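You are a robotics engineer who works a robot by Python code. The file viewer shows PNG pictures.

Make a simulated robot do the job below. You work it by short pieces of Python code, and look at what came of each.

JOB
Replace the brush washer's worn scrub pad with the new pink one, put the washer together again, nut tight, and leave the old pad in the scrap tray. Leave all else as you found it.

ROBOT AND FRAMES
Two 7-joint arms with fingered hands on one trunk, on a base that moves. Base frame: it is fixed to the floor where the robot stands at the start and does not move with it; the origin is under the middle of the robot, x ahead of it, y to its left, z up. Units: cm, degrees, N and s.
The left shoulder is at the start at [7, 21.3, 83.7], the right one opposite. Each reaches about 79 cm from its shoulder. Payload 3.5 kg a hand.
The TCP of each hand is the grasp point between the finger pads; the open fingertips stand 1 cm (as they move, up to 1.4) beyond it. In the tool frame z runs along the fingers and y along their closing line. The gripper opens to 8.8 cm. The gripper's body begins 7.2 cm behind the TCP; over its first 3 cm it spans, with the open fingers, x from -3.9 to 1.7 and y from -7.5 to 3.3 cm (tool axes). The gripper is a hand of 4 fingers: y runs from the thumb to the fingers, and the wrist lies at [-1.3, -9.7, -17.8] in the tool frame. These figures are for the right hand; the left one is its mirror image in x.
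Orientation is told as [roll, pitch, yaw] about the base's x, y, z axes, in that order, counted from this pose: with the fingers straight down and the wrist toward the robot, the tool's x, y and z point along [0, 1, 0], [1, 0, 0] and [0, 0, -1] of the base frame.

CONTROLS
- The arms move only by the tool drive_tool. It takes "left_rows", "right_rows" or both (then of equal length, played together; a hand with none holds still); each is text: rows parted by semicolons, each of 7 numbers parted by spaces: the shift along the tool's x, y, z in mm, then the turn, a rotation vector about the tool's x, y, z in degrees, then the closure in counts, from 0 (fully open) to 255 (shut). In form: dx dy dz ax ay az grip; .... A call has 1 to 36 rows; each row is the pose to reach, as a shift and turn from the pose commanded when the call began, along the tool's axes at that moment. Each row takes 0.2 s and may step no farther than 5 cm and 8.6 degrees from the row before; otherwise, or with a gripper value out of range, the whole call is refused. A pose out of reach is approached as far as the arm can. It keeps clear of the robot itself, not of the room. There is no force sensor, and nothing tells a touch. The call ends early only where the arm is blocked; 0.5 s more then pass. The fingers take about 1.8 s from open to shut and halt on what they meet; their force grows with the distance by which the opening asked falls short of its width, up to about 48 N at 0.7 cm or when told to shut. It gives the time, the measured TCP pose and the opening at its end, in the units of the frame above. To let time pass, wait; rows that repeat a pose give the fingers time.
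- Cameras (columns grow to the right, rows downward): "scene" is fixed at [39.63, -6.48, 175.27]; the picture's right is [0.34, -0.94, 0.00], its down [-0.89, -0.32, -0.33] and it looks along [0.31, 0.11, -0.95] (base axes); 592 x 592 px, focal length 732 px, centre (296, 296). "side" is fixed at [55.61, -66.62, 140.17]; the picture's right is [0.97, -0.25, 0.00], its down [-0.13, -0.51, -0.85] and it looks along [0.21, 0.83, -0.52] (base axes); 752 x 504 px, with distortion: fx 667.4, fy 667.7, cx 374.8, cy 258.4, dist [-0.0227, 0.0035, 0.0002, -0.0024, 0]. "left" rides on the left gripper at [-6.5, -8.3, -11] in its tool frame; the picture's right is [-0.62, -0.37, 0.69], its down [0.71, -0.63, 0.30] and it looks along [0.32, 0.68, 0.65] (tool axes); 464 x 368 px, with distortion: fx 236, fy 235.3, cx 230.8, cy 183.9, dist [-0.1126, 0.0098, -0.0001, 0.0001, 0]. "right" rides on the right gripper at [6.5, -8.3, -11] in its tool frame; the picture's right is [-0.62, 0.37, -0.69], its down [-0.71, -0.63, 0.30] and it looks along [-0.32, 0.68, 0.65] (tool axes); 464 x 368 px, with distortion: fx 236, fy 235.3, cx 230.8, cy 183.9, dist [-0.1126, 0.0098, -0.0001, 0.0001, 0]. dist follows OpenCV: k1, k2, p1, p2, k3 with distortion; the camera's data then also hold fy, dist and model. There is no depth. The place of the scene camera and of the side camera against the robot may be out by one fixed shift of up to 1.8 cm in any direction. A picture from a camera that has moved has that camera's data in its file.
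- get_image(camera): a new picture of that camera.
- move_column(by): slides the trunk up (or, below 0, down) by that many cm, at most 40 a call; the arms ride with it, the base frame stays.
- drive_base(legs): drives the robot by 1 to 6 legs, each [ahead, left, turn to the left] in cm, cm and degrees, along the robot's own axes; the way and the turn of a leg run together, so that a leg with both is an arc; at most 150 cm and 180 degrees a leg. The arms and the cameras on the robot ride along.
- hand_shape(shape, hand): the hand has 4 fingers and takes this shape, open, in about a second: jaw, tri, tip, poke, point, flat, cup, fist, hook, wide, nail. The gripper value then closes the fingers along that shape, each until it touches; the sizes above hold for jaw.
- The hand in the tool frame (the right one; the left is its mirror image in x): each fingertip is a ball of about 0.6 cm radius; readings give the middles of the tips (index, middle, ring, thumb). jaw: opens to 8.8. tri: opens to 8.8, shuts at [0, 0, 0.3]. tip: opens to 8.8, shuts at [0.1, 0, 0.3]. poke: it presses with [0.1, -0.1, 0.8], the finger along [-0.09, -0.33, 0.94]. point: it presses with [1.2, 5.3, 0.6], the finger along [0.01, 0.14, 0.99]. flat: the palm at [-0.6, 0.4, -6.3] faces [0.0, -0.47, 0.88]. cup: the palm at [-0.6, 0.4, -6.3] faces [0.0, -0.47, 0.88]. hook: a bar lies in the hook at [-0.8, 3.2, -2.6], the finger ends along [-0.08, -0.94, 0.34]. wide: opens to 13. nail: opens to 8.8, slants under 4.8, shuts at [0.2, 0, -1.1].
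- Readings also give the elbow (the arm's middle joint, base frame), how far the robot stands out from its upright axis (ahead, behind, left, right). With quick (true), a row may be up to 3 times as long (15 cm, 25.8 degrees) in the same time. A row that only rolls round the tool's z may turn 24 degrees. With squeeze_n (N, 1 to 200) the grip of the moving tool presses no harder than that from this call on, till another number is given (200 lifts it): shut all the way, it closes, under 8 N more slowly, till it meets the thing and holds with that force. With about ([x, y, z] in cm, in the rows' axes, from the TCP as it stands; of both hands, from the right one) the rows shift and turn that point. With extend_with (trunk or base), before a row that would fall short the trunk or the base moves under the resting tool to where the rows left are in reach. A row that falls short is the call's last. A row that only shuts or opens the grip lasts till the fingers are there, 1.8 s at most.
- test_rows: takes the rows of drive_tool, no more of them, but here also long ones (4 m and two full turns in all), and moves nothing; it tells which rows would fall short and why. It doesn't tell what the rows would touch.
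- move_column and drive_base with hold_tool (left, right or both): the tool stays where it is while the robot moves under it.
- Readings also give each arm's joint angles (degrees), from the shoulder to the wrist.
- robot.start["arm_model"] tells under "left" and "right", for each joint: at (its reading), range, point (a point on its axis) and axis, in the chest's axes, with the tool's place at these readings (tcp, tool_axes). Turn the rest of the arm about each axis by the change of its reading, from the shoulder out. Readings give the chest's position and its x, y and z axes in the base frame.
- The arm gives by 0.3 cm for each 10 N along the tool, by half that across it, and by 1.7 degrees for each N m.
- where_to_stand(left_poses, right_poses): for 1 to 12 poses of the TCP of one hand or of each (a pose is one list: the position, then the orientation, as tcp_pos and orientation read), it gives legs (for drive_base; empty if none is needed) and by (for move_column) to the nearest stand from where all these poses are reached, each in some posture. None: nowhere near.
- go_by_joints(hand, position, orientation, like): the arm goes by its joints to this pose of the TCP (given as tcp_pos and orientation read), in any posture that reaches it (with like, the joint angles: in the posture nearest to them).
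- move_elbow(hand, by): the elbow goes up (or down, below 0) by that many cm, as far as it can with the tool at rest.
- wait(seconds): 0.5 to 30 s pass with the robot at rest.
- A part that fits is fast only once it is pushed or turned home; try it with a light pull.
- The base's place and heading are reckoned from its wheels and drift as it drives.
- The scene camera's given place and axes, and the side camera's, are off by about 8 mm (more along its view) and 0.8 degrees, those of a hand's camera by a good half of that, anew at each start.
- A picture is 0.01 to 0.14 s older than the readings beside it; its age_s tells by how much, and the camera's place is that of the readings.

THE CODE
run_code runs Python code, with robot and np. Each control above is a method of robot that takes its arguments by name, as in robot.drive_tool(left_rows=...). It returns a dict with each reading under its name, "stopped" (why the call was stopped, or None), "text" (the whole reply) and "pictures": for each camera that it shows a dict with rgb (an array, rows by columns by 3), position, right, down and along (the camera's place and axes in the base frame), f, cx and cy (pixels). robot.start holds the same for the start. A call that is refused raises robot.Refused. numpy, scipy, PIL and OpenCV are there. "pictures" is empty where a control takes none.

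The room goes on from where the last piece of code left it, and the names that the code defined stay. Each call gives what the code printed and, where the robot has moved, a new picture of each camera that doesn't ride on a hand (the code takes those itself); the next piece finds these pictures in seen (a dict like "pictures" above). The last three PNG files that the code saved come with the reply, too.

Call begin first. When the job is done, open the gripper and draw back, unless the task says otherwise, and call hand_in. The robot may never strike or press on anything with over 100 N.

Request:
begin()

```text
The code runs in /workdir/runs/start0.
t: 0.0
left_tcp_pos: [51.31, 22.99, 105.98]
left_orientation: [0.0, 0.2, 0.0]
left_finger_gap: 8.78
left_shape: jaw
left_fingertips: [[-0.42, 4.92, 0.14], [0.85, 5.05, 0.28], [2.24, 4.98, 0.03], [-0.01, -5.06, 0.09]]
left_joint angles: [168.2, -0.2, -17.5, 58.8, -39.9, -69.1, 26.4]
left_elbow: [15.93, 22.36, 112.0]
right_tcp_pos: [49.63, -26.35, 105.16]
right_orientation: [0.0, 0.1, -0.1]
right_finger_gap: 8.78
right_shape: jaw
right_fingertips: [[0.49, 4.88, 0.17], [-0.93, 5.02, 0.2], [-2.29, 4.99, 0.01], [0.02, -5.01, 0.06]]
right_joint angles: [169.6, 0.3, -26.3, 61.8, -50.8, -65.3, 29.4]
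right_elbow: [15.0, -22.6, 111.92]
trunk travel left (down, up): [-40.0, 44.0]
robot x, y, heading: [0.38, -0.27, 0.1]
stands out: [57.7, 26.5, 32.4, 36.2]
chest position: [0.14, 0.01, 83.67]
chest axes: [[1.0, 0.0, -0.0024], [0.0, 1.0, 0.0001], [0.0024, -0.0001, 1.0]]
at 0 s; pictures: scene, side
```

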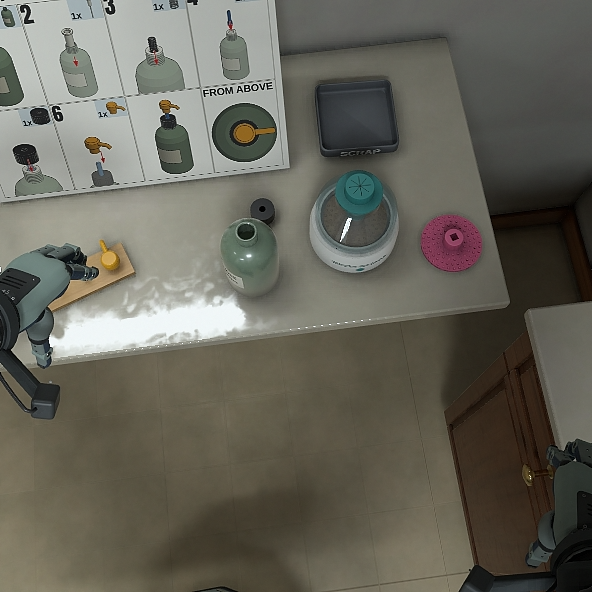

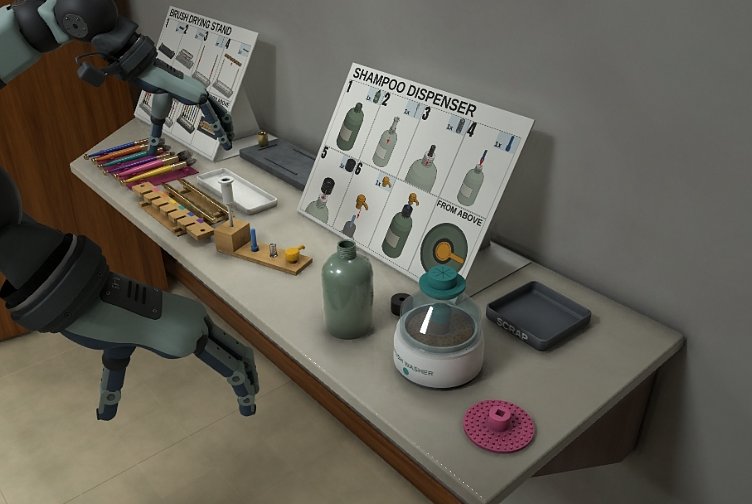

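```python
from PIL import Image
import cv2
print(robot.start.keys())
P=robot.start['pictures']
for k,v in P.items():
    print(k,{a:b for a,b in v.items() if a!='rgb'})
def crop(p,x0,y0,x1,y1,s,name):
    im=Image.fromarray(p['rgb'][y0:y1,x0:x1]).resize((int((x1-x0)*s),int((y1-y0)*s)),Image.BICUBIC); im.save(name)
crop(P['scene'],290,60,510,300,4,'a.png')
crop(P['side'],360,240,620,480,4,'b.png')
print(robot.start['arm_model'])
```

```text
dict_keys(['stopped', 'text', 't', 'left_tcp_pos', 'left_orientation', 'left_finger_gap', 'left_shape', 'left_fingertips', 'left_joint angles', 'left_elbow', 'right_tcp_pos', 'right_orientation', 'right_finger_gap', 'right_shape', 'right_fingertips', 'right_joint angles', 'right_elbow', 'trunk travel left (down, up)', 'robot x, y, heading', 'stands out', 'chest position', 'chest axes', 'pictures', 'arm_model'])
scene {'position': array([ 39.63,  -6.48, 175.27]), 'right': array([ 0.3376, -0.9413,  0.    ]), 'down': array([-0.8901, -0.3192, -0.3254]), 'along': array([ 0.3063,  0.1098, -0.9456]), 'f': 731.8, 'cx': 296.0, 'cy': 296.0, 'age_s': 0.052}
right {'position': array([ 41.23, -19.92, 116.26]), 'right': array([ 0.3706, -0.6199,  0.6917]), 'down': array([-0.6299, -0.715 , -0.3033]), 'along': array([ 0.6826, -0.3233, -0.6555]), 'f': 236.0, 'cx': 230.8, 'cy': 183.9, 'fy': 235.3, 'dist': array([-1.126e-01,  9.800e-03, -1.000e-04,  1.000e-04,  0.000e+00]), 'model': 'radial', 'age_s': 0.029}
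left {'position': array([ 43.05,  16.49, 116.91]), 'right': array([-0.3686, -0.6204, -0.6922]), 'down': array([-0.6311,  0.7139, -0.3037]), 'along': array([ 0.6826,  0.325 , -0.6547]), 'f': 236.0, 'cx': 230.8, 'cy': 183.9, 'fy': 235.3, 'dist': array([-1.126e-01,  9.800e-03, -1.000e-04,  1.000e-04,  0.000e+00]), 'model': 'radial', 'age_s': 0.025}
side {'position': array([ 55.61, -66.62, 140.17]), 'right': array([ 0.9688, -0.2479,  0.    ]), 'down': array([-0.1293, -0.5051, -0.8533]), 'along': array([ 0.2115,  0.8267, -0.5214]), 'f': 667.4, 'cx': 374.8, 'cy': 258.4, 'fy': 667.7, 'dist': array([-0.0227,  0.0035,  0.0002, -0.0024,  0.    ]), 'model': 'radial', 'age_s': 0.052}
{'left': {'at': [168.18, -0.17, -17.53, 58.83, -39.87, -69.08, 26.36], 'range': [[-66.0, 170.0], [-23.0, 147.0], [-147.0, 147.0], [2.0, 144.0], [-84.0, 84.0], [-115.0, 115.0], [-172.0, 172.0]], 'point': [[6.8, 14.55, 0.03], [6.8, 21.3, 0.03], [8.59, 21.27, 8.7], [15.47, 22.08, 28.37], [34.6, 27.3, 38.67], [40.98, 24.31, 40.28], [44.31, 24.3, 35.9]], 'axis': [[0.0, -1.0, 0.0001], [-0.9793, 0.0, 0.2024], [-0.2024, 0.0029, -0.9793], [-0.2944, 0.9536, 0.0636], [-0.3103, -0.1583, 0.9374], [-0.3535, -0.8961, -0.2684], [-0.6049, 0.0001, 0.7963]], 'slides': [False, False, False, False, False, False, False], 'tcp': [50.74, 23.04, 22.53], 'tool_axes': [[0.0, 1.0, -0.0002], [1.0, 0.0, 0.0038], [0.0038, -0.0002, -1.0]]}, 'right': {'at': [169.57, 0.29, -26.32, 61.77, -50.79, -65.3, 29.42], 'range': [[-66.0, 170.0], [-23.0, 147.0], [-147.0, 147.0], [2.0, 144.0], [-84.0, 84.0], [-115.0, 115.0], [-172.0, 172.0]], 'point': [[6.8, -14.53, 0.03], [6.8, -21.28, 0.03], [8.38, -21.32, 8.75], [14.62, -22.71, 28.6], [32.95, -30.82, 38.47], [39.34, -27.6, 39.53], [42.66, -27.6, 35.15]], 'axis': [[0.0, -1.0, 0.0001], [0.9839, 0.0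, -0.1787], [0.1787, -0.0049, 0.9839], [0.4371, 0.8963, -0.0749], [0.2596, -0.2054, -0.9436], [0.391, -0.8711, 0.2972], [0.6049, -0.0002, -0.7963]], 'slides': [False, False, False, False, False, False, False], 'tcp': [49.09, -26.34, 21.78], 'tool_axes': [[0.0002, 1.0, -0.0001], [1.0, -0.0002, 0.0038], [0.0038, -0.0001, -1.0]]}}
at 0 s; pictures: a.png, b.png
```

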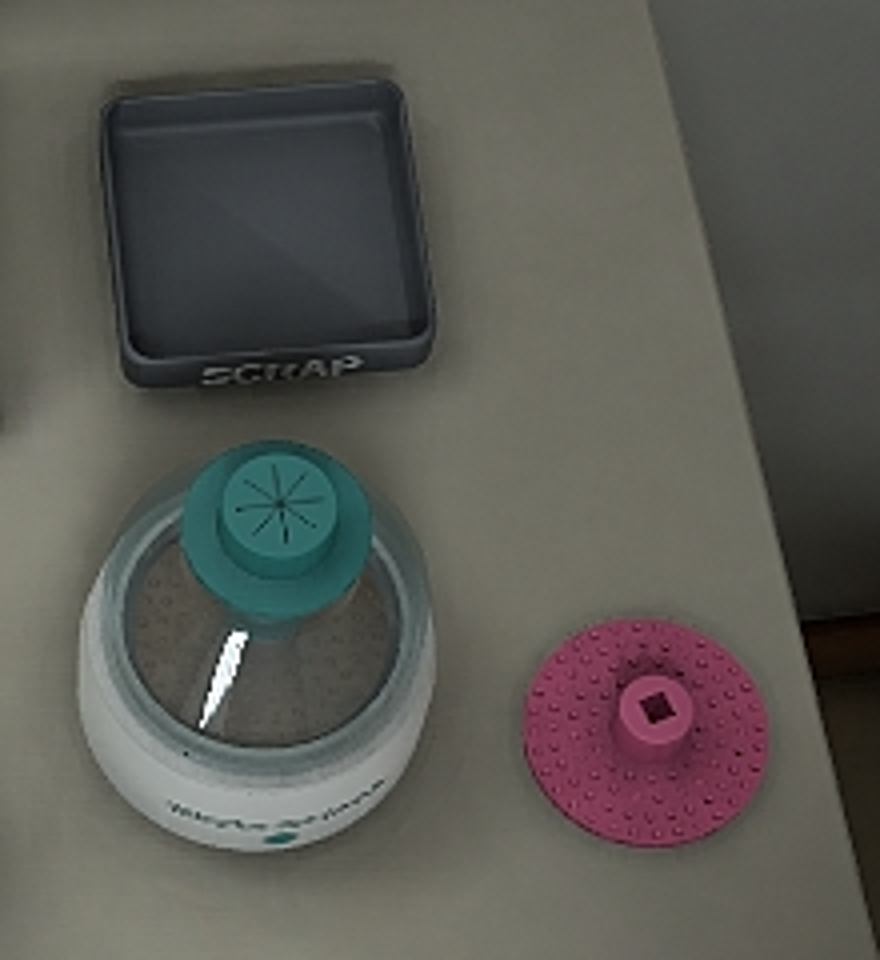

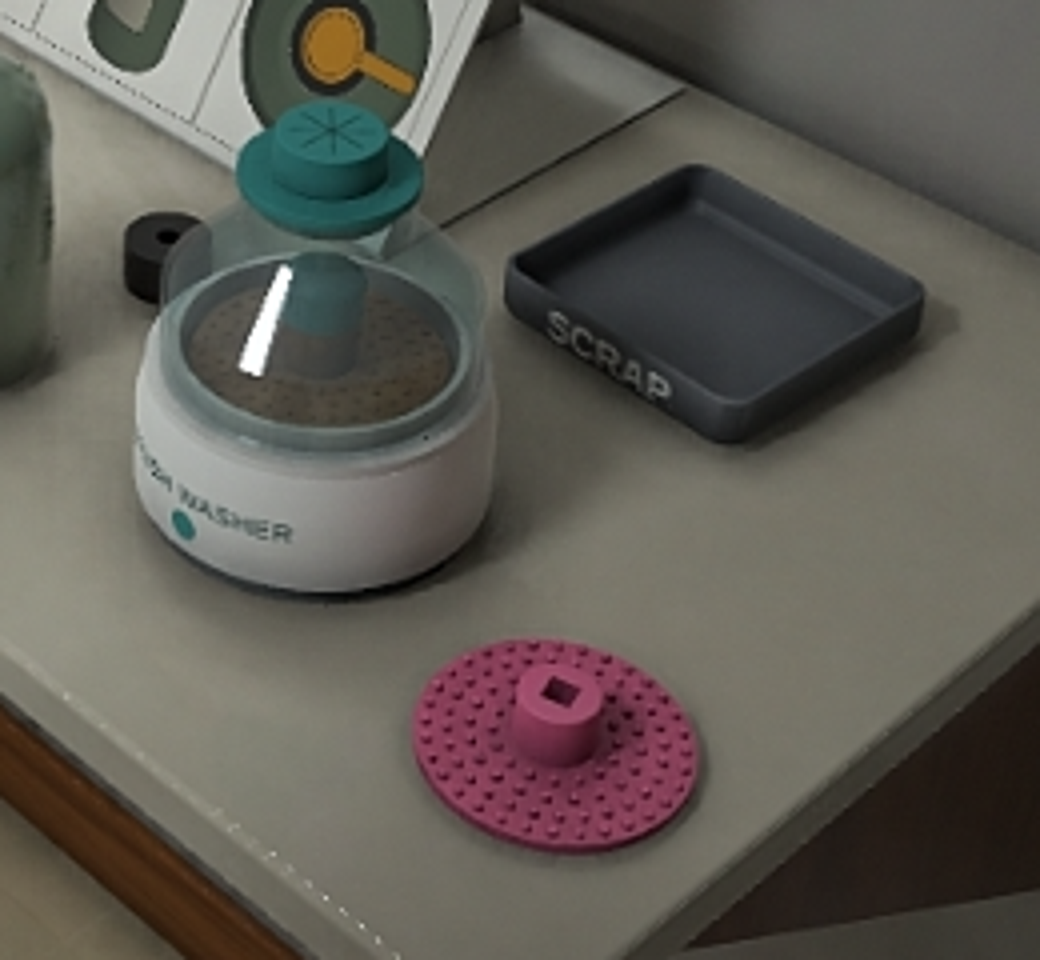

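```python
from scipy.spatial.transform import Rotation as Rot
np.set_printoptions(precision=2,suppress=True,linewidth=160)
def ray(p,u,v):
    fx=p['f']; fy=p.get('fy',fx)
    if 'dist' in p:
        K=np.array([[fx,0,p['cx']],[0,fy,p['cy']],[0,0,1.]])
        q=cv2.undistortPointsIter(np.array([[[u,v]]],float),K,np.array(p['dist'],float),None,None,(3,50,1e-9))[0,0]
    else: q=np.array([(u-p['cx'])/fx,(v-p['cy'])/fy])
    d=q[0]*np.array(p['right'])+q[1]*np.array(p['down'])+np.array(p['along'])
    return np.array(p['position'],float),d/np.linalg.norm(d)
def proj(p,X):
    X=np.atleast_2d(np.array(X,float))-np.array(p['position'])
    z=X@np.array(p['along']); x=X@np.array(p['right'])/z; y=X@np.array(p['down'])/z
    if 'dist' in p:
        k1,k2,p1,p2,k3=p['dist']; r2=x*x+y*y; s=1+k1*r2+k2*r2**2+k3*r2**3
        x,y=x*s+2*p1*x*y+p2*(r2+2*x*x), y*s+p1*(r2+2*y*y)+2*p2*x*y
    return np.stack([p['f']*x+p['cx'],p.get('fy',p['f'])*y+p['cy']],1)
def tri(obs):
    A=np.zeros((3,3));b=np.zeros(3)
    R=[ray(*o) for o in obs]
    for o,d in R:
        M=np.eye(3)-np.outer(d,d);A+=M;b+=M@o
    X=np.linalg.solve(A,b)
    return X,np.array([np.linalg.norm(np.cross(X-o,d)) for o,d in R])
def onz(p,u,v,z):
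    o,d=ray(p,u,v); return o+d*(z-o[2])/d[2]
sc,sd=P['scene'],P['side']
def S(x,y): return (sc,290+(x+.5)/4-.5,60+(y+.5)/4-.5)
def D(x,y): return (sd,360+(x+.5)/4-.5,240+(y+.5)/4-.5)
for n,a,b in [('lid top',(279,503),(332,130)),('pad hub top',(657,708),(560,691)),('pad disc',(647,733),(557,742)),('btn',(281,837),(183,525)),('tray fr',(428,350),(722,410)),('tray fl',(128,358),(508,265)),('tray br',(400,82),(922,283)),('tray bl',(105,100),(700,165))]:
    print(n,*tri([S(*a),D(*b)]))
for n,a,b in [('corner FR',(509,302),(487,505)),('corner BR',(446,38),(685,336)),('bottle top',(246,230),(346,244)),('blackcap',(262,208),(402,299))]:
    print(n,*tri([(sc,*a),(sd,*b)]))
Image.fromarray(np.hstack([P['left']['rgb'],P['right']['rgb']])).resize((1856,736),Image.BICUBIC).save('a.png')
```

```text
lid top [81.79  0.41 94.57] [0.15 0.15]
pad hub top [ 85.01 -13.28  82.45] [0.18 0.18]
pad disc [ 85.05 -13.36  80.36] [0.13 0.13]
btn [76.33 -2.54 81.86] [0.18 0.18]
tray fr [96.09 -1.67 82.02] [0.12 0.12]
tray fl [92.26  8.47 81.85] [0.08 0.08]
tray br [106.23   2.64  82.61] [0.13 0.13]
tray bl [102.29  12.86  81.92] [0.09 0.09]
corner FR [ 79.53 -23.32  79.52] [0.2 0.2]
corner BR [119.04  -3.1   79.58] [0.01 0.01]
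bottle top [71.68 11.51 93.92] [0.2 0.2]
blackcap [80.44 13.27 81.94] [0.12 0.12]
at 0 s; pictures: a.png
```

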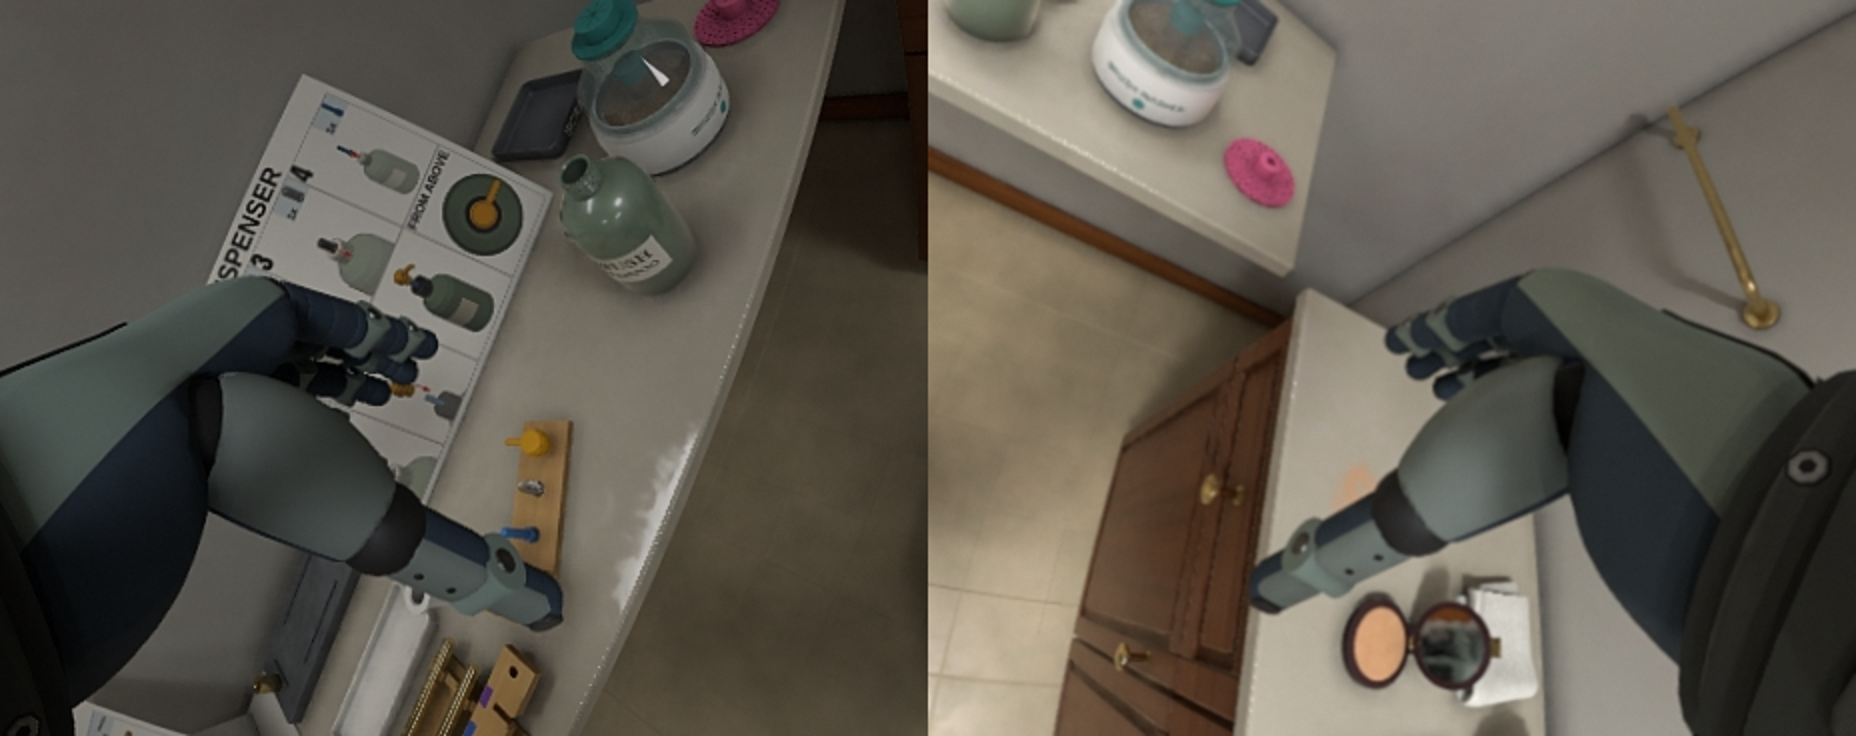

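```python
th=np.radians(27.1); U=np.array([np.cos(th),np.sin(th),0]); V=np.array([-np.sin(th),np.cos(th),0])
def uv(X): X=np.array(X); return np.array([X@U,X@V,X[2]])
def xyz(u,v,z): return u*U+v*V+np.array([0,0,z])
for n,px,z in [('van corner',(526,311),79.6),('van edge',(555,440),79.6),('front edge L',(60,362),79.6),('front edge R',(505,309),79.6),('wood FR',(135,274),80.5),('wood BR',(122,243),80.5),('poster R',(288,168),80),('poster L',(0,203),80),('knob',(527,474),65)]:
    print(n,uv(onz(sc,*px,z)))
print('poster top', uv(onz(sd,534,118,108)),uv(onz(sd,534,118,104)))
for n,X in [('washer',[81.79,.41,94.57]),('pad',[85.01,-13.28,82.45]),('bottle',[71.68,11.51,93.92]),('cap',[80.44,13.27,81.94]),('trayfr',[96.09,-1.67,82]),('traybl',[102.29,12.86,82])]: print(n,uv(X))
AM=robot.start['arm_model']
R0=np.array([[0,1,0],[1,0,0],[0,0,-1.]]).T
def o2R(o): return Rot.from_euler('xyz',o,degrees=True).as_matrix()@R0
def R2o(R): return Rot.from_matrix(R@R0.T).as_euler('xyz',degrees=True)
def fk(hand,q,pts=False):
    m=AM[hand]; R=np.eye(3); t=np.zeros(3); PP=[]; AA=[]
    for i in range(7):
        a=np.array(m['axis'][i]); a=a/np.linalg.norm(a); p=np.array(m['point'][i])
        PP.append(R@p+t); AA.append(R@a)
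        Ri=Rot.from_rotvec(a*np.radians(q[i]-m['at'][i])).as_matrix()
        t=R@(p-Ri@p)+t; R=R@Ri
    out=(R@np.array(m['tcp'])+t, R@np.array(m['tool_axes']).T)
    return out+(np.array(PP),np.array(AA)) if pts else out
def ik(hand,p,R,q0,it=150,margin=4):
    rg=np.array(AM[hand]['range']); lo=rg[:,0]+margin; hi=rg[:,1]-margin; q=np.clip(np.array(q0,float),lo,hi); mid=rg.mean(1); hw=(hi-lo)/2
    for k in range(it):
        t,Rr,PP,AA=fk(hand,q,True)
        e=np.r_[p-t,20*Rot.from_matrix(R@Rr.T).as_rotvec()]
        J=np.vstack([np.cross(AA,t-PP).T,20*AA.T])
        Ji=J.T@np.linalg.inv(J@J.T+1.0*np.eye(6))
        g=-((q-mid)/hw)**3*0.1*(k<it-30)
        dq=Ji@e+(np.eye(7)-Ji@J)@g
        n=np.abs(dq).max()
        if n>.25: dq*=.25/n
        q=np.clip(q+np.degrees(dq),lo,hi)
        if k>=it-30 and np.linalg.norm(e)<.05: break
    return q,np.linalg.norm(e)
for ahead,left,dz in [(55,-19,-25),(55,-19,-10),(55,-19,-38),(50,-15,-25),(60,-19,-25),(48,-19,-15)]:
    s=''
    for sg in (1,-1):
        q=[60,20,0,80,0,-30,0]; last=None
        for y in range(0,181,10):
            q,e=ik('right',np.array([ahead,left,dz]),o2R([0,0,sg*y]),q,it=60)
            if y==0 and sg==1: s+=str(np.round(q))
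            if e>.5: break
            last=sg*y
        s+=' %s'%last
    print(ahead,left,dz,s)
```

```text
van corner [ 58.77 -59.09  79.6 ]
van edge [ 41.12 -58.78  79.6 ]
front edge L [59.75  4.54 79.6 ]
front edge R [ 59.42 -56.29  79.6 ]
wood FR [70.72 -6.33 80.5 ]
wood BR [75.61 -4.78 80.5 ]
poster R [ 84.66 -29.41  80.  ]
poster L [84.35 12.41 80.  ]
knob [ 38.15 -58.83  65.  ]
poster top [ 96.19 -31.54 108.  ] [105.77 -24.93 104.  ]
washer [ 73.   -36.89  94.57]
pad [ 69.63 -50.55  82.45]
bottle [ 69.05 -22.41  93.92]
cap [ 77.65 -24.83  81.94]
trayfr [ 84.78 -45.26  82.  ]
traybl [ 96.92 -35.15  82.  ]
55 -19 -25 [130.  16.  19. 108.  20.  13. -10.] 180 -100
55 -19 -10 [152.  14.  18. 107.  23.  -9.  -9.] 140 -80
55 -19 -38 [108.  14.  19.  96.  14.  25. -14.] 130 -90
50 -15 -25 [131.  15.  27. 119.  30.  21.  -1.] 180 -100
60 -19 -25 [125.  13.  18.  94.  18.   6. -11.] 110 -80
48 -19 -15 [154.  19.  19. 126.  26.   7.  -4.] 180 -120
at 0 s; pictures: none, as the robot has not moved
```

```python
last=robot.start
CMD={}; GR={'left':0,'right':0}
def meas(h,r=None):
    r=r or last
    return np.array(r[h+'_tcp_pos'],float),o2R(r[h+'_orientation'])
def sync(h=None):
    for k in ([h] if h else ['left','right']): CMD[k]=meas(k)
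def rep(r,hs=('right',),j=True):
    global last
    last=r
    s='t=%.1f stop=%s'%(r['t'],r['stopped'])
    for h in hs:
        s+=' | %s uvz=%s o=%s gap=%s'%(h,uv(r[h+'_tcp_pos']),np.array(r[h+'_orientation']),r[h+'_finger_gap'])
        if j: s+=' q=%s'%np.round(r[h+'_joint angles']).astype(int)
    print(s); return r
def rows_for(h,poses,grips):
    p0,Rr=CMD[h]; out=[]
    for (p,R),g in zip(poses,grips):
        d=Rr.T@(p-p0)*10; a=Rot.from_matrix(Rr.T@R).as_rotvec(degrees=True)
        out.append('%.2f %.2f %.2f %.3f %.3f %.3f %d'%(*d,*a,round(g)))
    return '; '.join(out)
def play(h,poses,grips=None,quiet=False,j=True,**kw):
    global last
    if grips is None: grips=[GR[h]]*len(poses)
    for i in range(0,len(poses),36):
        r=robot.drive_tool(**{h+'_rows':rows_for(h,poses[i:i+36],grips[i:i+36])},**kw)
        last=r; GR[h]=grips[i:i+36][-1]
        if r['stopped']:
            print(r['text']); sync(h); break
        CMD[h]=poses[i:i+36][-1]
    if not quiet: rep(r,(h,),j)
    return r
def line(a,b,step=2.0,ang=5.0):
    rv=Rot.from_matrix(a[1].T@b[1]).as_rotvec()
    n=max(1,int(np.ceil(max(np.linalg.norm(b[0]-a[0])/step,np.degrees(np.linalg.norm(rv))/ang)-1e-6)))
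    return [(a[0]+(b[0]-a[0])*k/n,a[1]@Rot.from_rotvec(rv*k/n).as_matrix()) for k in range(1,n+1)]
def go(h,p=None,o=None,g=None,step=2.0,ang=5.0,**kw):
    a=CMD[h]; R=a[1] if o is None else (o2R(o) if np.ndim(o)==1 else o)
    b=(a[0] if p is None else np.array(p,float),R)
    L=line(a,b,step,ang)
    return play(h,L,None if g is None else [g]*len(L),**kw)
def grip(h,g,n=1,**kw): return play(h,[CMD[h]]*n,[g]*n,**kw)
def pic(c): 
    r=robot.get_image(camera=c); return r['pictures'][c]
def show(p,name,s=2):
    im=Image.fromarray(p['rgb']); im.resize((im.width*s,im.height*s),Image.BICUBIC).save(name)
r=rep(robot.move_column(by=8),('left','right'))
r=rep(robot.move_column(by=24,hold_tool='both'),('left','right'))
print(r['text']); sync()
```

```text
t=1.5 stop=None | left uvz=[ 56.26  -2.82 113.81] o=[0.  0.3 0. ] gap=8.78 q=[168   0 -17  59 -39 -69  26] | right uvz=[ 32.25 -46.12 113.04] o=[ 0.   0.2 -0.1] gap=8.78 q=[170   0 -26  62 -50 -65  29]
t=4.6 stop=None | left uvz=[ 56.11  -2.87 113.82] o=[0.  0.2 0. ] gap=8.78 q=[168 -18 -33  98 -43 -32  16] | right uvz=[ 32.21 -46.11 113.04] o=[ 0.   0.1 -0.1] gap=8.78 q=[166 -18 -42 101 -50 -30  12]
t: 4.6
left_tcp_pos: [51.26, 23.01, 113.82]
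left_orientation: [0.0, 0.2, 0.0]
left_finger_gap: 8.78
left_shape: jaw
left_fingertips: [[-0.42, 4.92, 0.14], [0.85, 5.05, 0.28], [2.24, 4.98, 0.03], [-0.01, -5.06, 0.09]]
left_joint angles: [167.5, -17.7, -32.6, 98.2, -43.1, -32.4, 15.7]
left_elbow: [15.82, 13.72, 134.97]
right_tcp_pos: [49.68, -26.37, 113.04]
right_orientation: [0.0, 0.1, -0.1]
right_finger_gap: 8.78
right_shape: jaw
right_fingertips: [[0.49, 4.88, 0.17], [-0.93, 5.02, 0.2], [-2.29, 4.99, 0.01], [0.02, -5.01, 0.06]]
right_joint angles: [165.7, -18.5, -41.8, 101.4, -50.1, -29.5, 12.3]
right_elbow: [16.25, -13.8, 134.55]
right hand out of reach, approached as far as the arm can: row 1
trunk travel left (down, up): [-64.2, 19.8]
robot x, y, heading: [0.38, -0.27, 0.1]
stands out: [57.7, 26.5, 30.2, 33.0]
chest position: [0.2, -0.07, 107.72]
chest axes: [[1.0, 0.0, -0.0025], [0.0, 1.0, 0.0001], [0.0025, -0.0001, 1.0]]
at 5 s; pictures: scene, side
```

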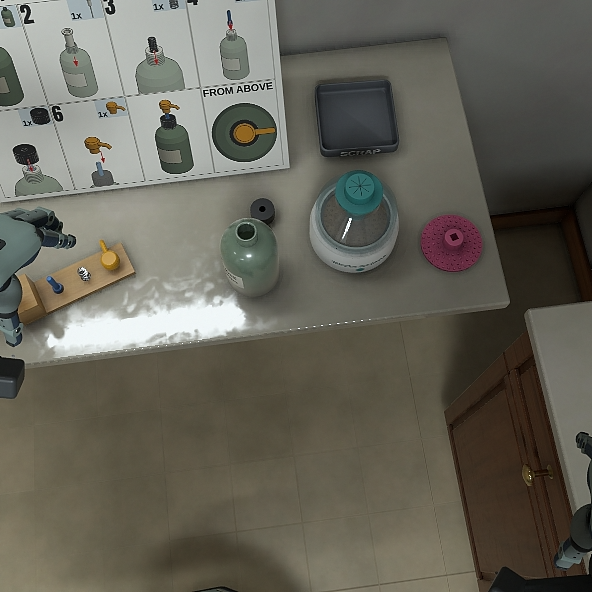

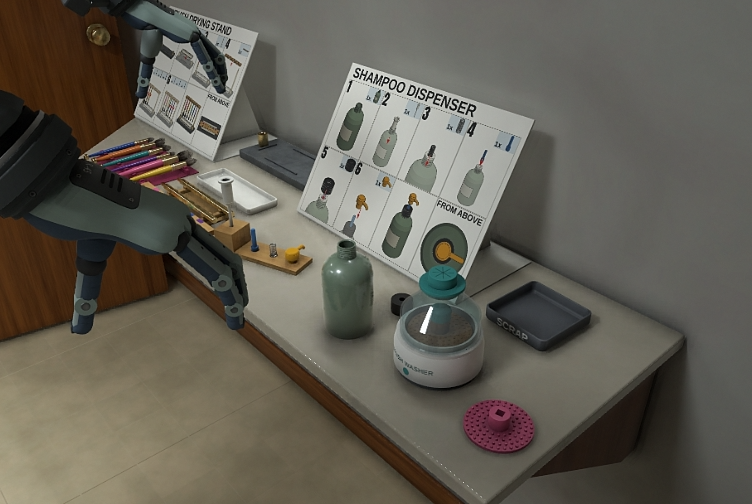

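```python
ch=np.array(last['chest position'])
for h,p in [('right',[44,-24,104]),('left',[44,24,104])]:
    q,e=ik(h,np.array(p)-ch,o2R([0,0,0]),[140,16,19,108,20,13,-10]); print(h,q,e,fk(h,q,True)[2][3]+ch)
    print(robot.test_rows(**{h+'_rows':rows_for(h,[(np.array(p,float),o2R([0,0,0]))],[0])})['text'][:400])
```

```text
right [155.39  52.52  57.09 125.43  72.46  -8.3  -20.75] 0.005947269572211121 [ 16.67 -43.29 125.2 ]
right hand would fall short: row 1 (row 1: the arm would meet the robot's body; short by 7.1 cm and 0.0 degrees; another posture of the arm reaches the last pose; with extend_with the robot looks for a place from which the rows are in reach)
right fingertips at the last pose, as now bent (base frame): [[48.7, -23.5, 104.0], [48.8, -24.9, 103.9], [48.8, -26.3, 104.2], [38.8, -24.0, 104.1]]
left [155.39  52.76  57.09 125.4   72.58  -8.27 -21.  ] 0.005959357962895142 [ 16.63  43.25 125.11]
left hand would fall short: row 1 (row 1: the arm would meet the robot's body; short by 8.6 cm and 0.0 degrees; another posture of the arm reaches the last pose; with extend_with the robot looks for a place from which the rows are in reach)
left fingertips at the last pose, as now bent (base frame): [[48.8, 23.5, 104.0], [48.9, 24.9, 103.9], [48.9, 26.3, 104.2], [38.9, 24.0, 104.0]]
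at 5 s; pictures: scene, side
```

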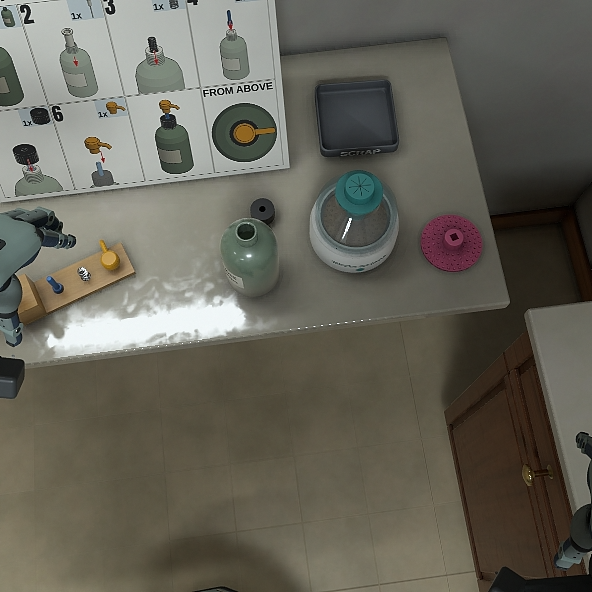

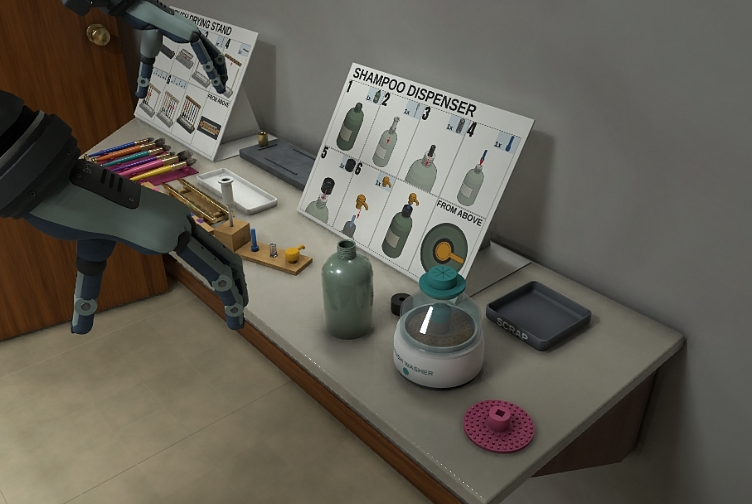

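```python
for h,p in [('right',[50,-24,106]),('left',[50,24,106])]:
    r=robot.go_by_joints(hand=h,position=p,orientation=[0,0,0],like=[152,25,25,112,35,-10,-12]); rep(r,(h,)); print(r[h+'_elbow'])
sync(); print(r['text'])
```

```text
t=7.7 stop=None | right uvz=[ 33.57 -44.23 105.87] o=[0.  0.2 0. ] gap=8.78 q=[165  34  31 112  47 -16 -23]
[16.15, -36.59, 131.74]
t=10.7 stop=None | left uvz=[ 55.56  -1.44 106.02] o=[0.  0.  0.1] gap=8.78 q=[165  34  30 112  46 -16 -22]
[15.93, 36.4, 131.73]
t: 10.7
left_tcp_pos: [50.11, 24.03, 106.02]
left_orientation: [0.0, 0.0, 0.1]
left_finger_gap: 8.78
left_shape: jaw
left_fingertips: [[-0.42, 4.92, 0.14], [0.85, 5.05, 0.28], [2.24, 4.98, 0.03], [-0.01, -5.06, 0.09]]
left_joint angles: [165.3, 34.1, 30.1, 112.0, 46.3, -16.4, -22.2]
left_elbow: [15.93, 36.4, 131.73]
right_tcp_pos: [49.95, -23.98, 106.01]
right_orientation: [0.0, 0.2, 0.0]
right_finger_gap: 8.78
right_shape: jaw
right_fingertips: [[0.49, 4.88, 0.17], [-0.93, 5.02, 0.2], [-2.29, 4.99, 0.01], [0.02, -5.01, 0.06]]
right_joint angles: [165.0, 34.3, 30.7, 111.8, 46.9, -16.7, -22.6]
right_elbow: [15.96, -36.72, 131.52]
trunk travel left (down, up): [-64.2, 19.8]
robot x, y, heading: [0.38, -0.27, 0.1]
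stands out: [56.4, 26.5, 44.2, 44.2]
chest position: [0.18, 0.04, 107.77]
chest axes: [[1.0, 0.0, -0.0024], [0.0, 1.0, 0.0], [0.0024, 0.0, 1.0]]
at 11 s; pictures: scene, side
```

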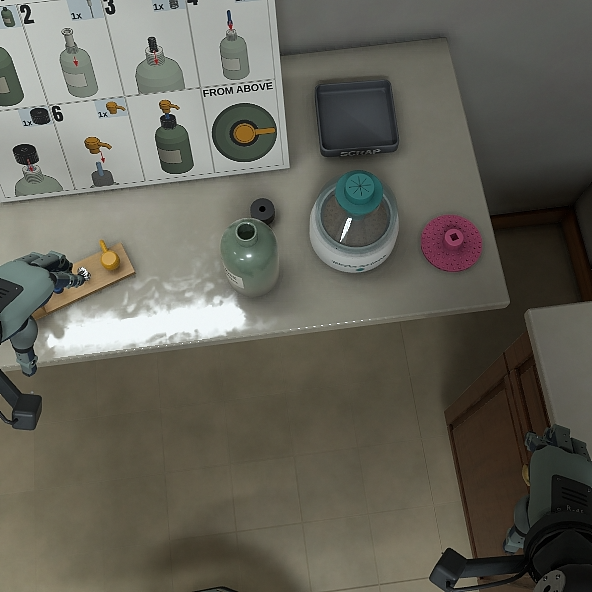

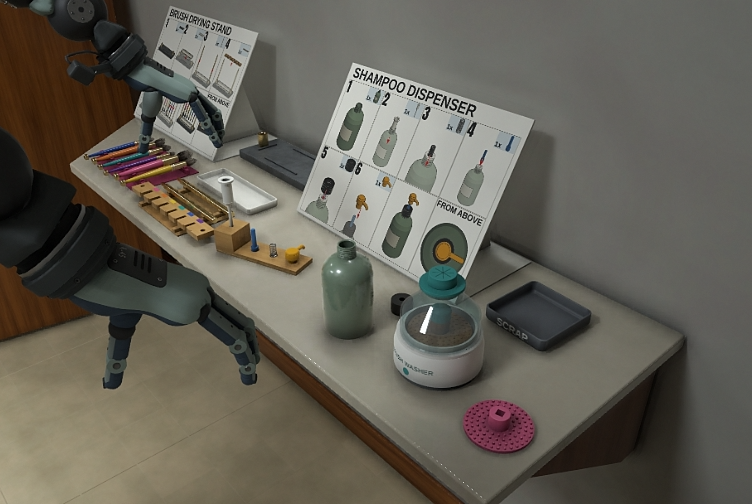

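```python
r=rep(robot.move_column(by=8,hold_tool='both'),('left','right'))
r=rep(robot.drive_base(legs=[[0,0,27.0]]),('left','right')); print(r['robot x, y, heading'])
r=rep(robot.drive_base(legs=[[0,-17.6,0],[18.5,0,0]]),('left','right')); print(r['text'])
sync()
show(pic('right'),'a.png'); show(pic('left'),'b.png')
```

```text
t=12.6 stop=None | left uvz=[ 55.55  -1.49 106.01] o=[-0.1  0.   0.1] gap=8.78 q=[157  37  29 119  43  -2 -20] | right uvz=[ 33.55 -44.11 105.98] o=[0.  0.2 0. ] gap=8.78 q=[157  37  29 119  43  -3 -20]
t=14.5 stop=None | left uvz=[ 50.38  23.46 105.93] o=[ 0.  -0.1 26.7] gap=8.78 q=[157  37  29 119  43  -2 -20] | right uvz=[ 49.8  -24.49 106.02] o=[ 0.   0.2 26.6] gap=8.78 q=[157  37  29 119  43  -3 -20]
[0.1, -0.16, 26.4]
t=17.8 stop=None | left uvz=[ 68.86   5.84 105.92] o=[ 0.   0.  26.8] gap=8.78 q=[157  37  29 119  43  -3 -20] | right uvz=[ 68.47 -42.03 105.85] o=[ 0.   0.3 26.7] gap=8.78 q=[157  37  29 119  43  -3 -20]
t: 17.8
left_tcp_pos: [58.64, 36.57, 105.92]
left_orientation: [0.0, 0.0, 26.8]
left_finger_gap: 8.78
left_shape: jaw
left_fingertips: [[-0.42, 4.92, 0.14], [0.85, 5.05, 0.28], [2.24, 4.98, 0.03], [-0.01, -5.06, 0.09]]
left_joint angles: [157.0, 37.2, 28.6, 119.1, 42.9, -2.6, -20.0]
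left_elbow: [24.26, 35.28, 137.19]
right_tcp_pos: [80.1, -6.22, 105.85]
right_orientation: [0.0, 0.3, 26.7]
right_finger_gap: 8.78
right_shape: jaw
right_fingertips: [[0.49, 4.88, 0.17], [-0.93, 5.02, 0.2], [-2.29, 4.99, 0.01], [0.02, -5.01, 0.06]]
right_joint angles: [156.9, 37.2, 28.9, 118.9, 43.1, -3.0, -20.2]
right_elbow: [58.34, -32.94, 137.0]
trunk travel left (down, up): [-72.0, 12.0]
robot x, y, heading: [24.61, -7.46, 26.6]
stands out: [56.6, 26.5, 45.6, 45.6]
chest position: [24.93, -7.01, 115.6]
chest axes: [[0.8941, 0.4479, -0.0042], [-0.4479, 0.8941, 0.0], [0.0037, 0.0018, 1.0]]
at 18 s; pictures: scene, side, a.png, b.png
```

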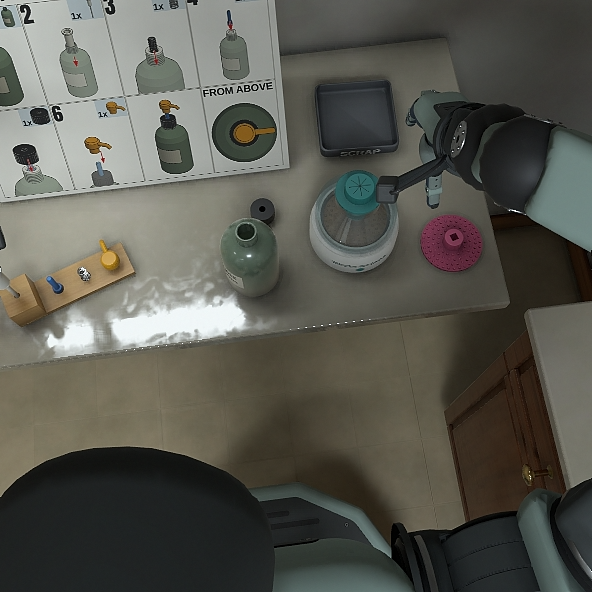

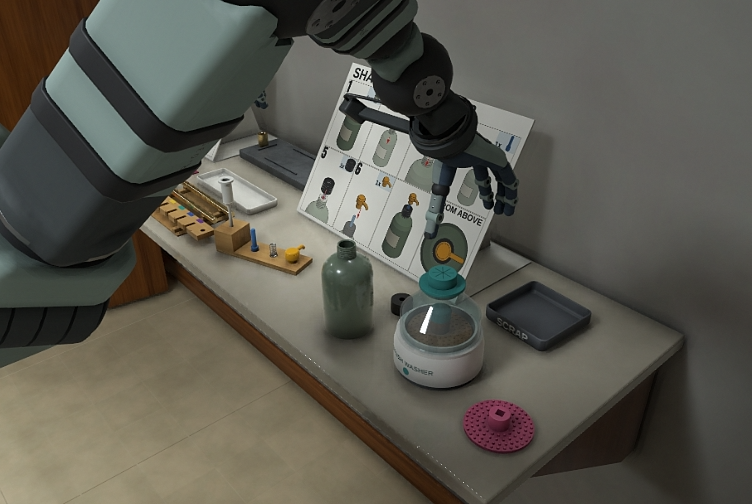

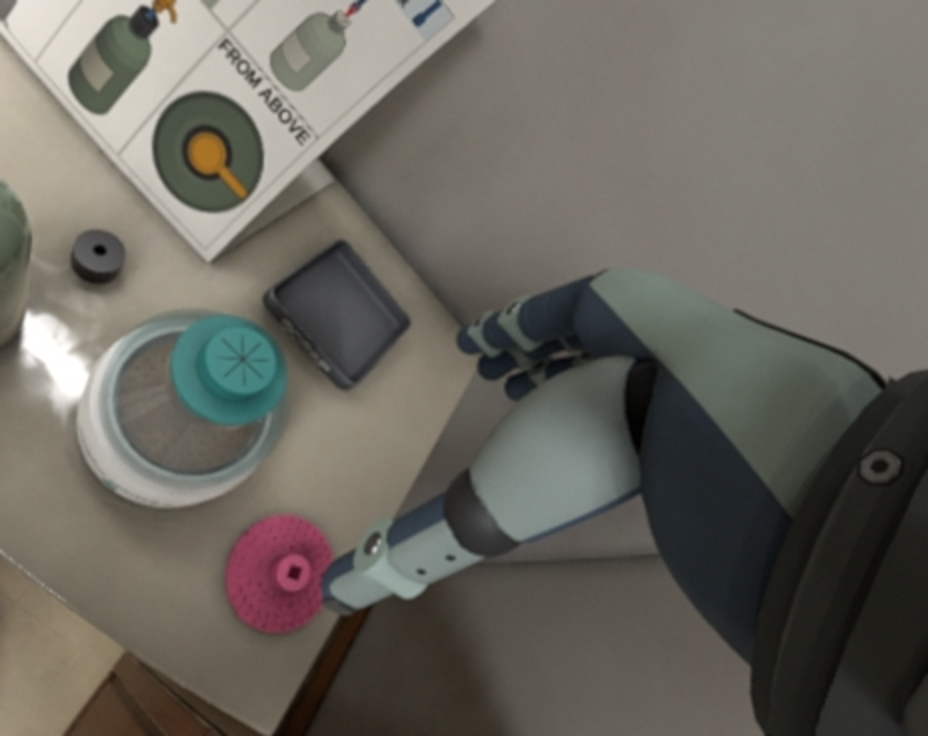

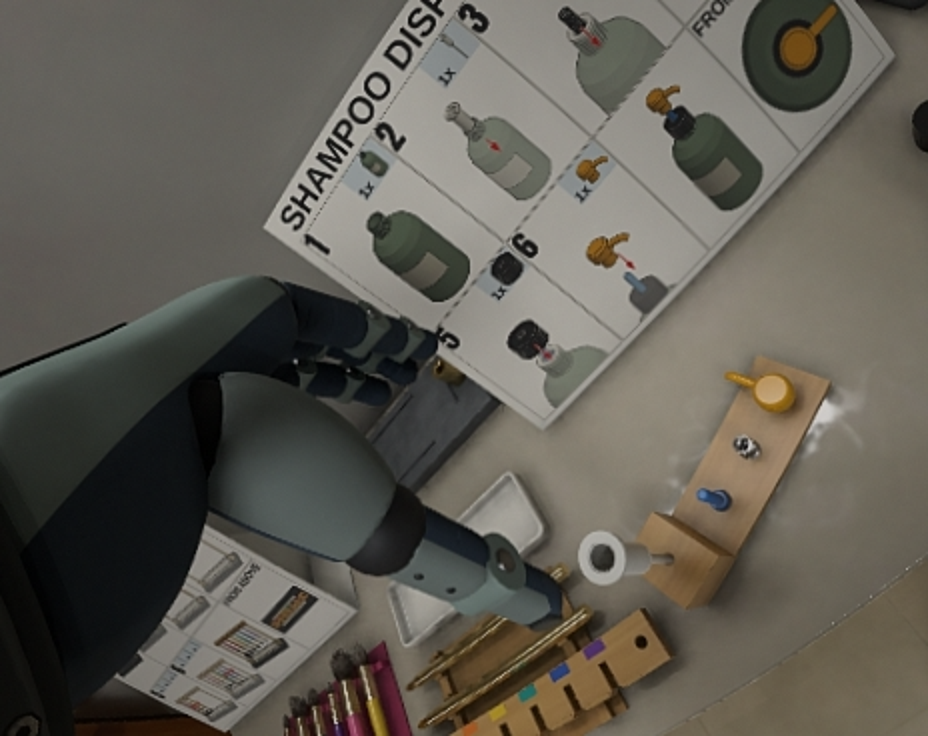

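```python
Y0=27.0
VW=[]
def snap(h='right'):
    p=pic(h); p['tcp']=meas(h); p['tips']=np.array(last[h+'_fingertips']); return p
VW.append(snap())
for u,v,z,y in [(73,-37,101,0),(73,-37,101,50),(73,-37,101,95),(73,-39,102,-40),(73,-39,102,-75),(69,-50,99,0)]:
    go('right',xyz(u,v,z),[0,0,Y0+y],ang=7)
    VW.append(snap())
    if last['stopped']: break
def sheet(ps,name,cols=3,s=1.5):
    ims=[np.array(Image.fromarray(p['rgb']).resize((int(464*s),int(368*s)),Image.BICUBIC)) for p in ps]
    while len(ims)%cols: ims.append(np.zeros_like(ims[0]))
    Image.fromarray(np.vstack([np.hstack(ims[i:i+cols]) for i in range(0,len(ims),cols)])).save(name)
sheet(VW[1:],'a.png')
```

```text
t=19.9 stop=None | right uvz=[ 73.   -37.06 101.33] o=[-0.1 -0.2 27.1] gap=8.78 q=[142  27  33 111  38   3 -15]
t=22.0 stop=None | right uvz=[ 72.9  -37.1  101.15] o=[ 0.   0.  77.2] gap=8.78 q=[139  36  27  99  14 -25 -68]
t=23.8 stop=None | right uvz=[ 72.89 -36.94 101.12] o=[ -0.2   0.  122. ] gap=8.78 q=[128  28  24  76  -2 -63 -97]
t=28.4 stop=None | right uvz=[ 72.88 -39.03 102.03] o=[  0.3  -0.3 -13. ] gap=8.78 q=[140  12  36 103  60  -6  26]
t=29.8 stop=None | right uvz=[ 72.88 -38.98 102.08] o=[  0.4  -0.1 -47.9] gap=8.78 q=[134  -4  28  85  70 -30  48]
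t=32.6 stop=None | right uvz=[ 68.85 -49.97  98.98] o=[-0.2 -0.3 27. ] gap=8.78 q=[156  40   7 116  24   3 -33]
at 33 s; pictures: scene, side
```

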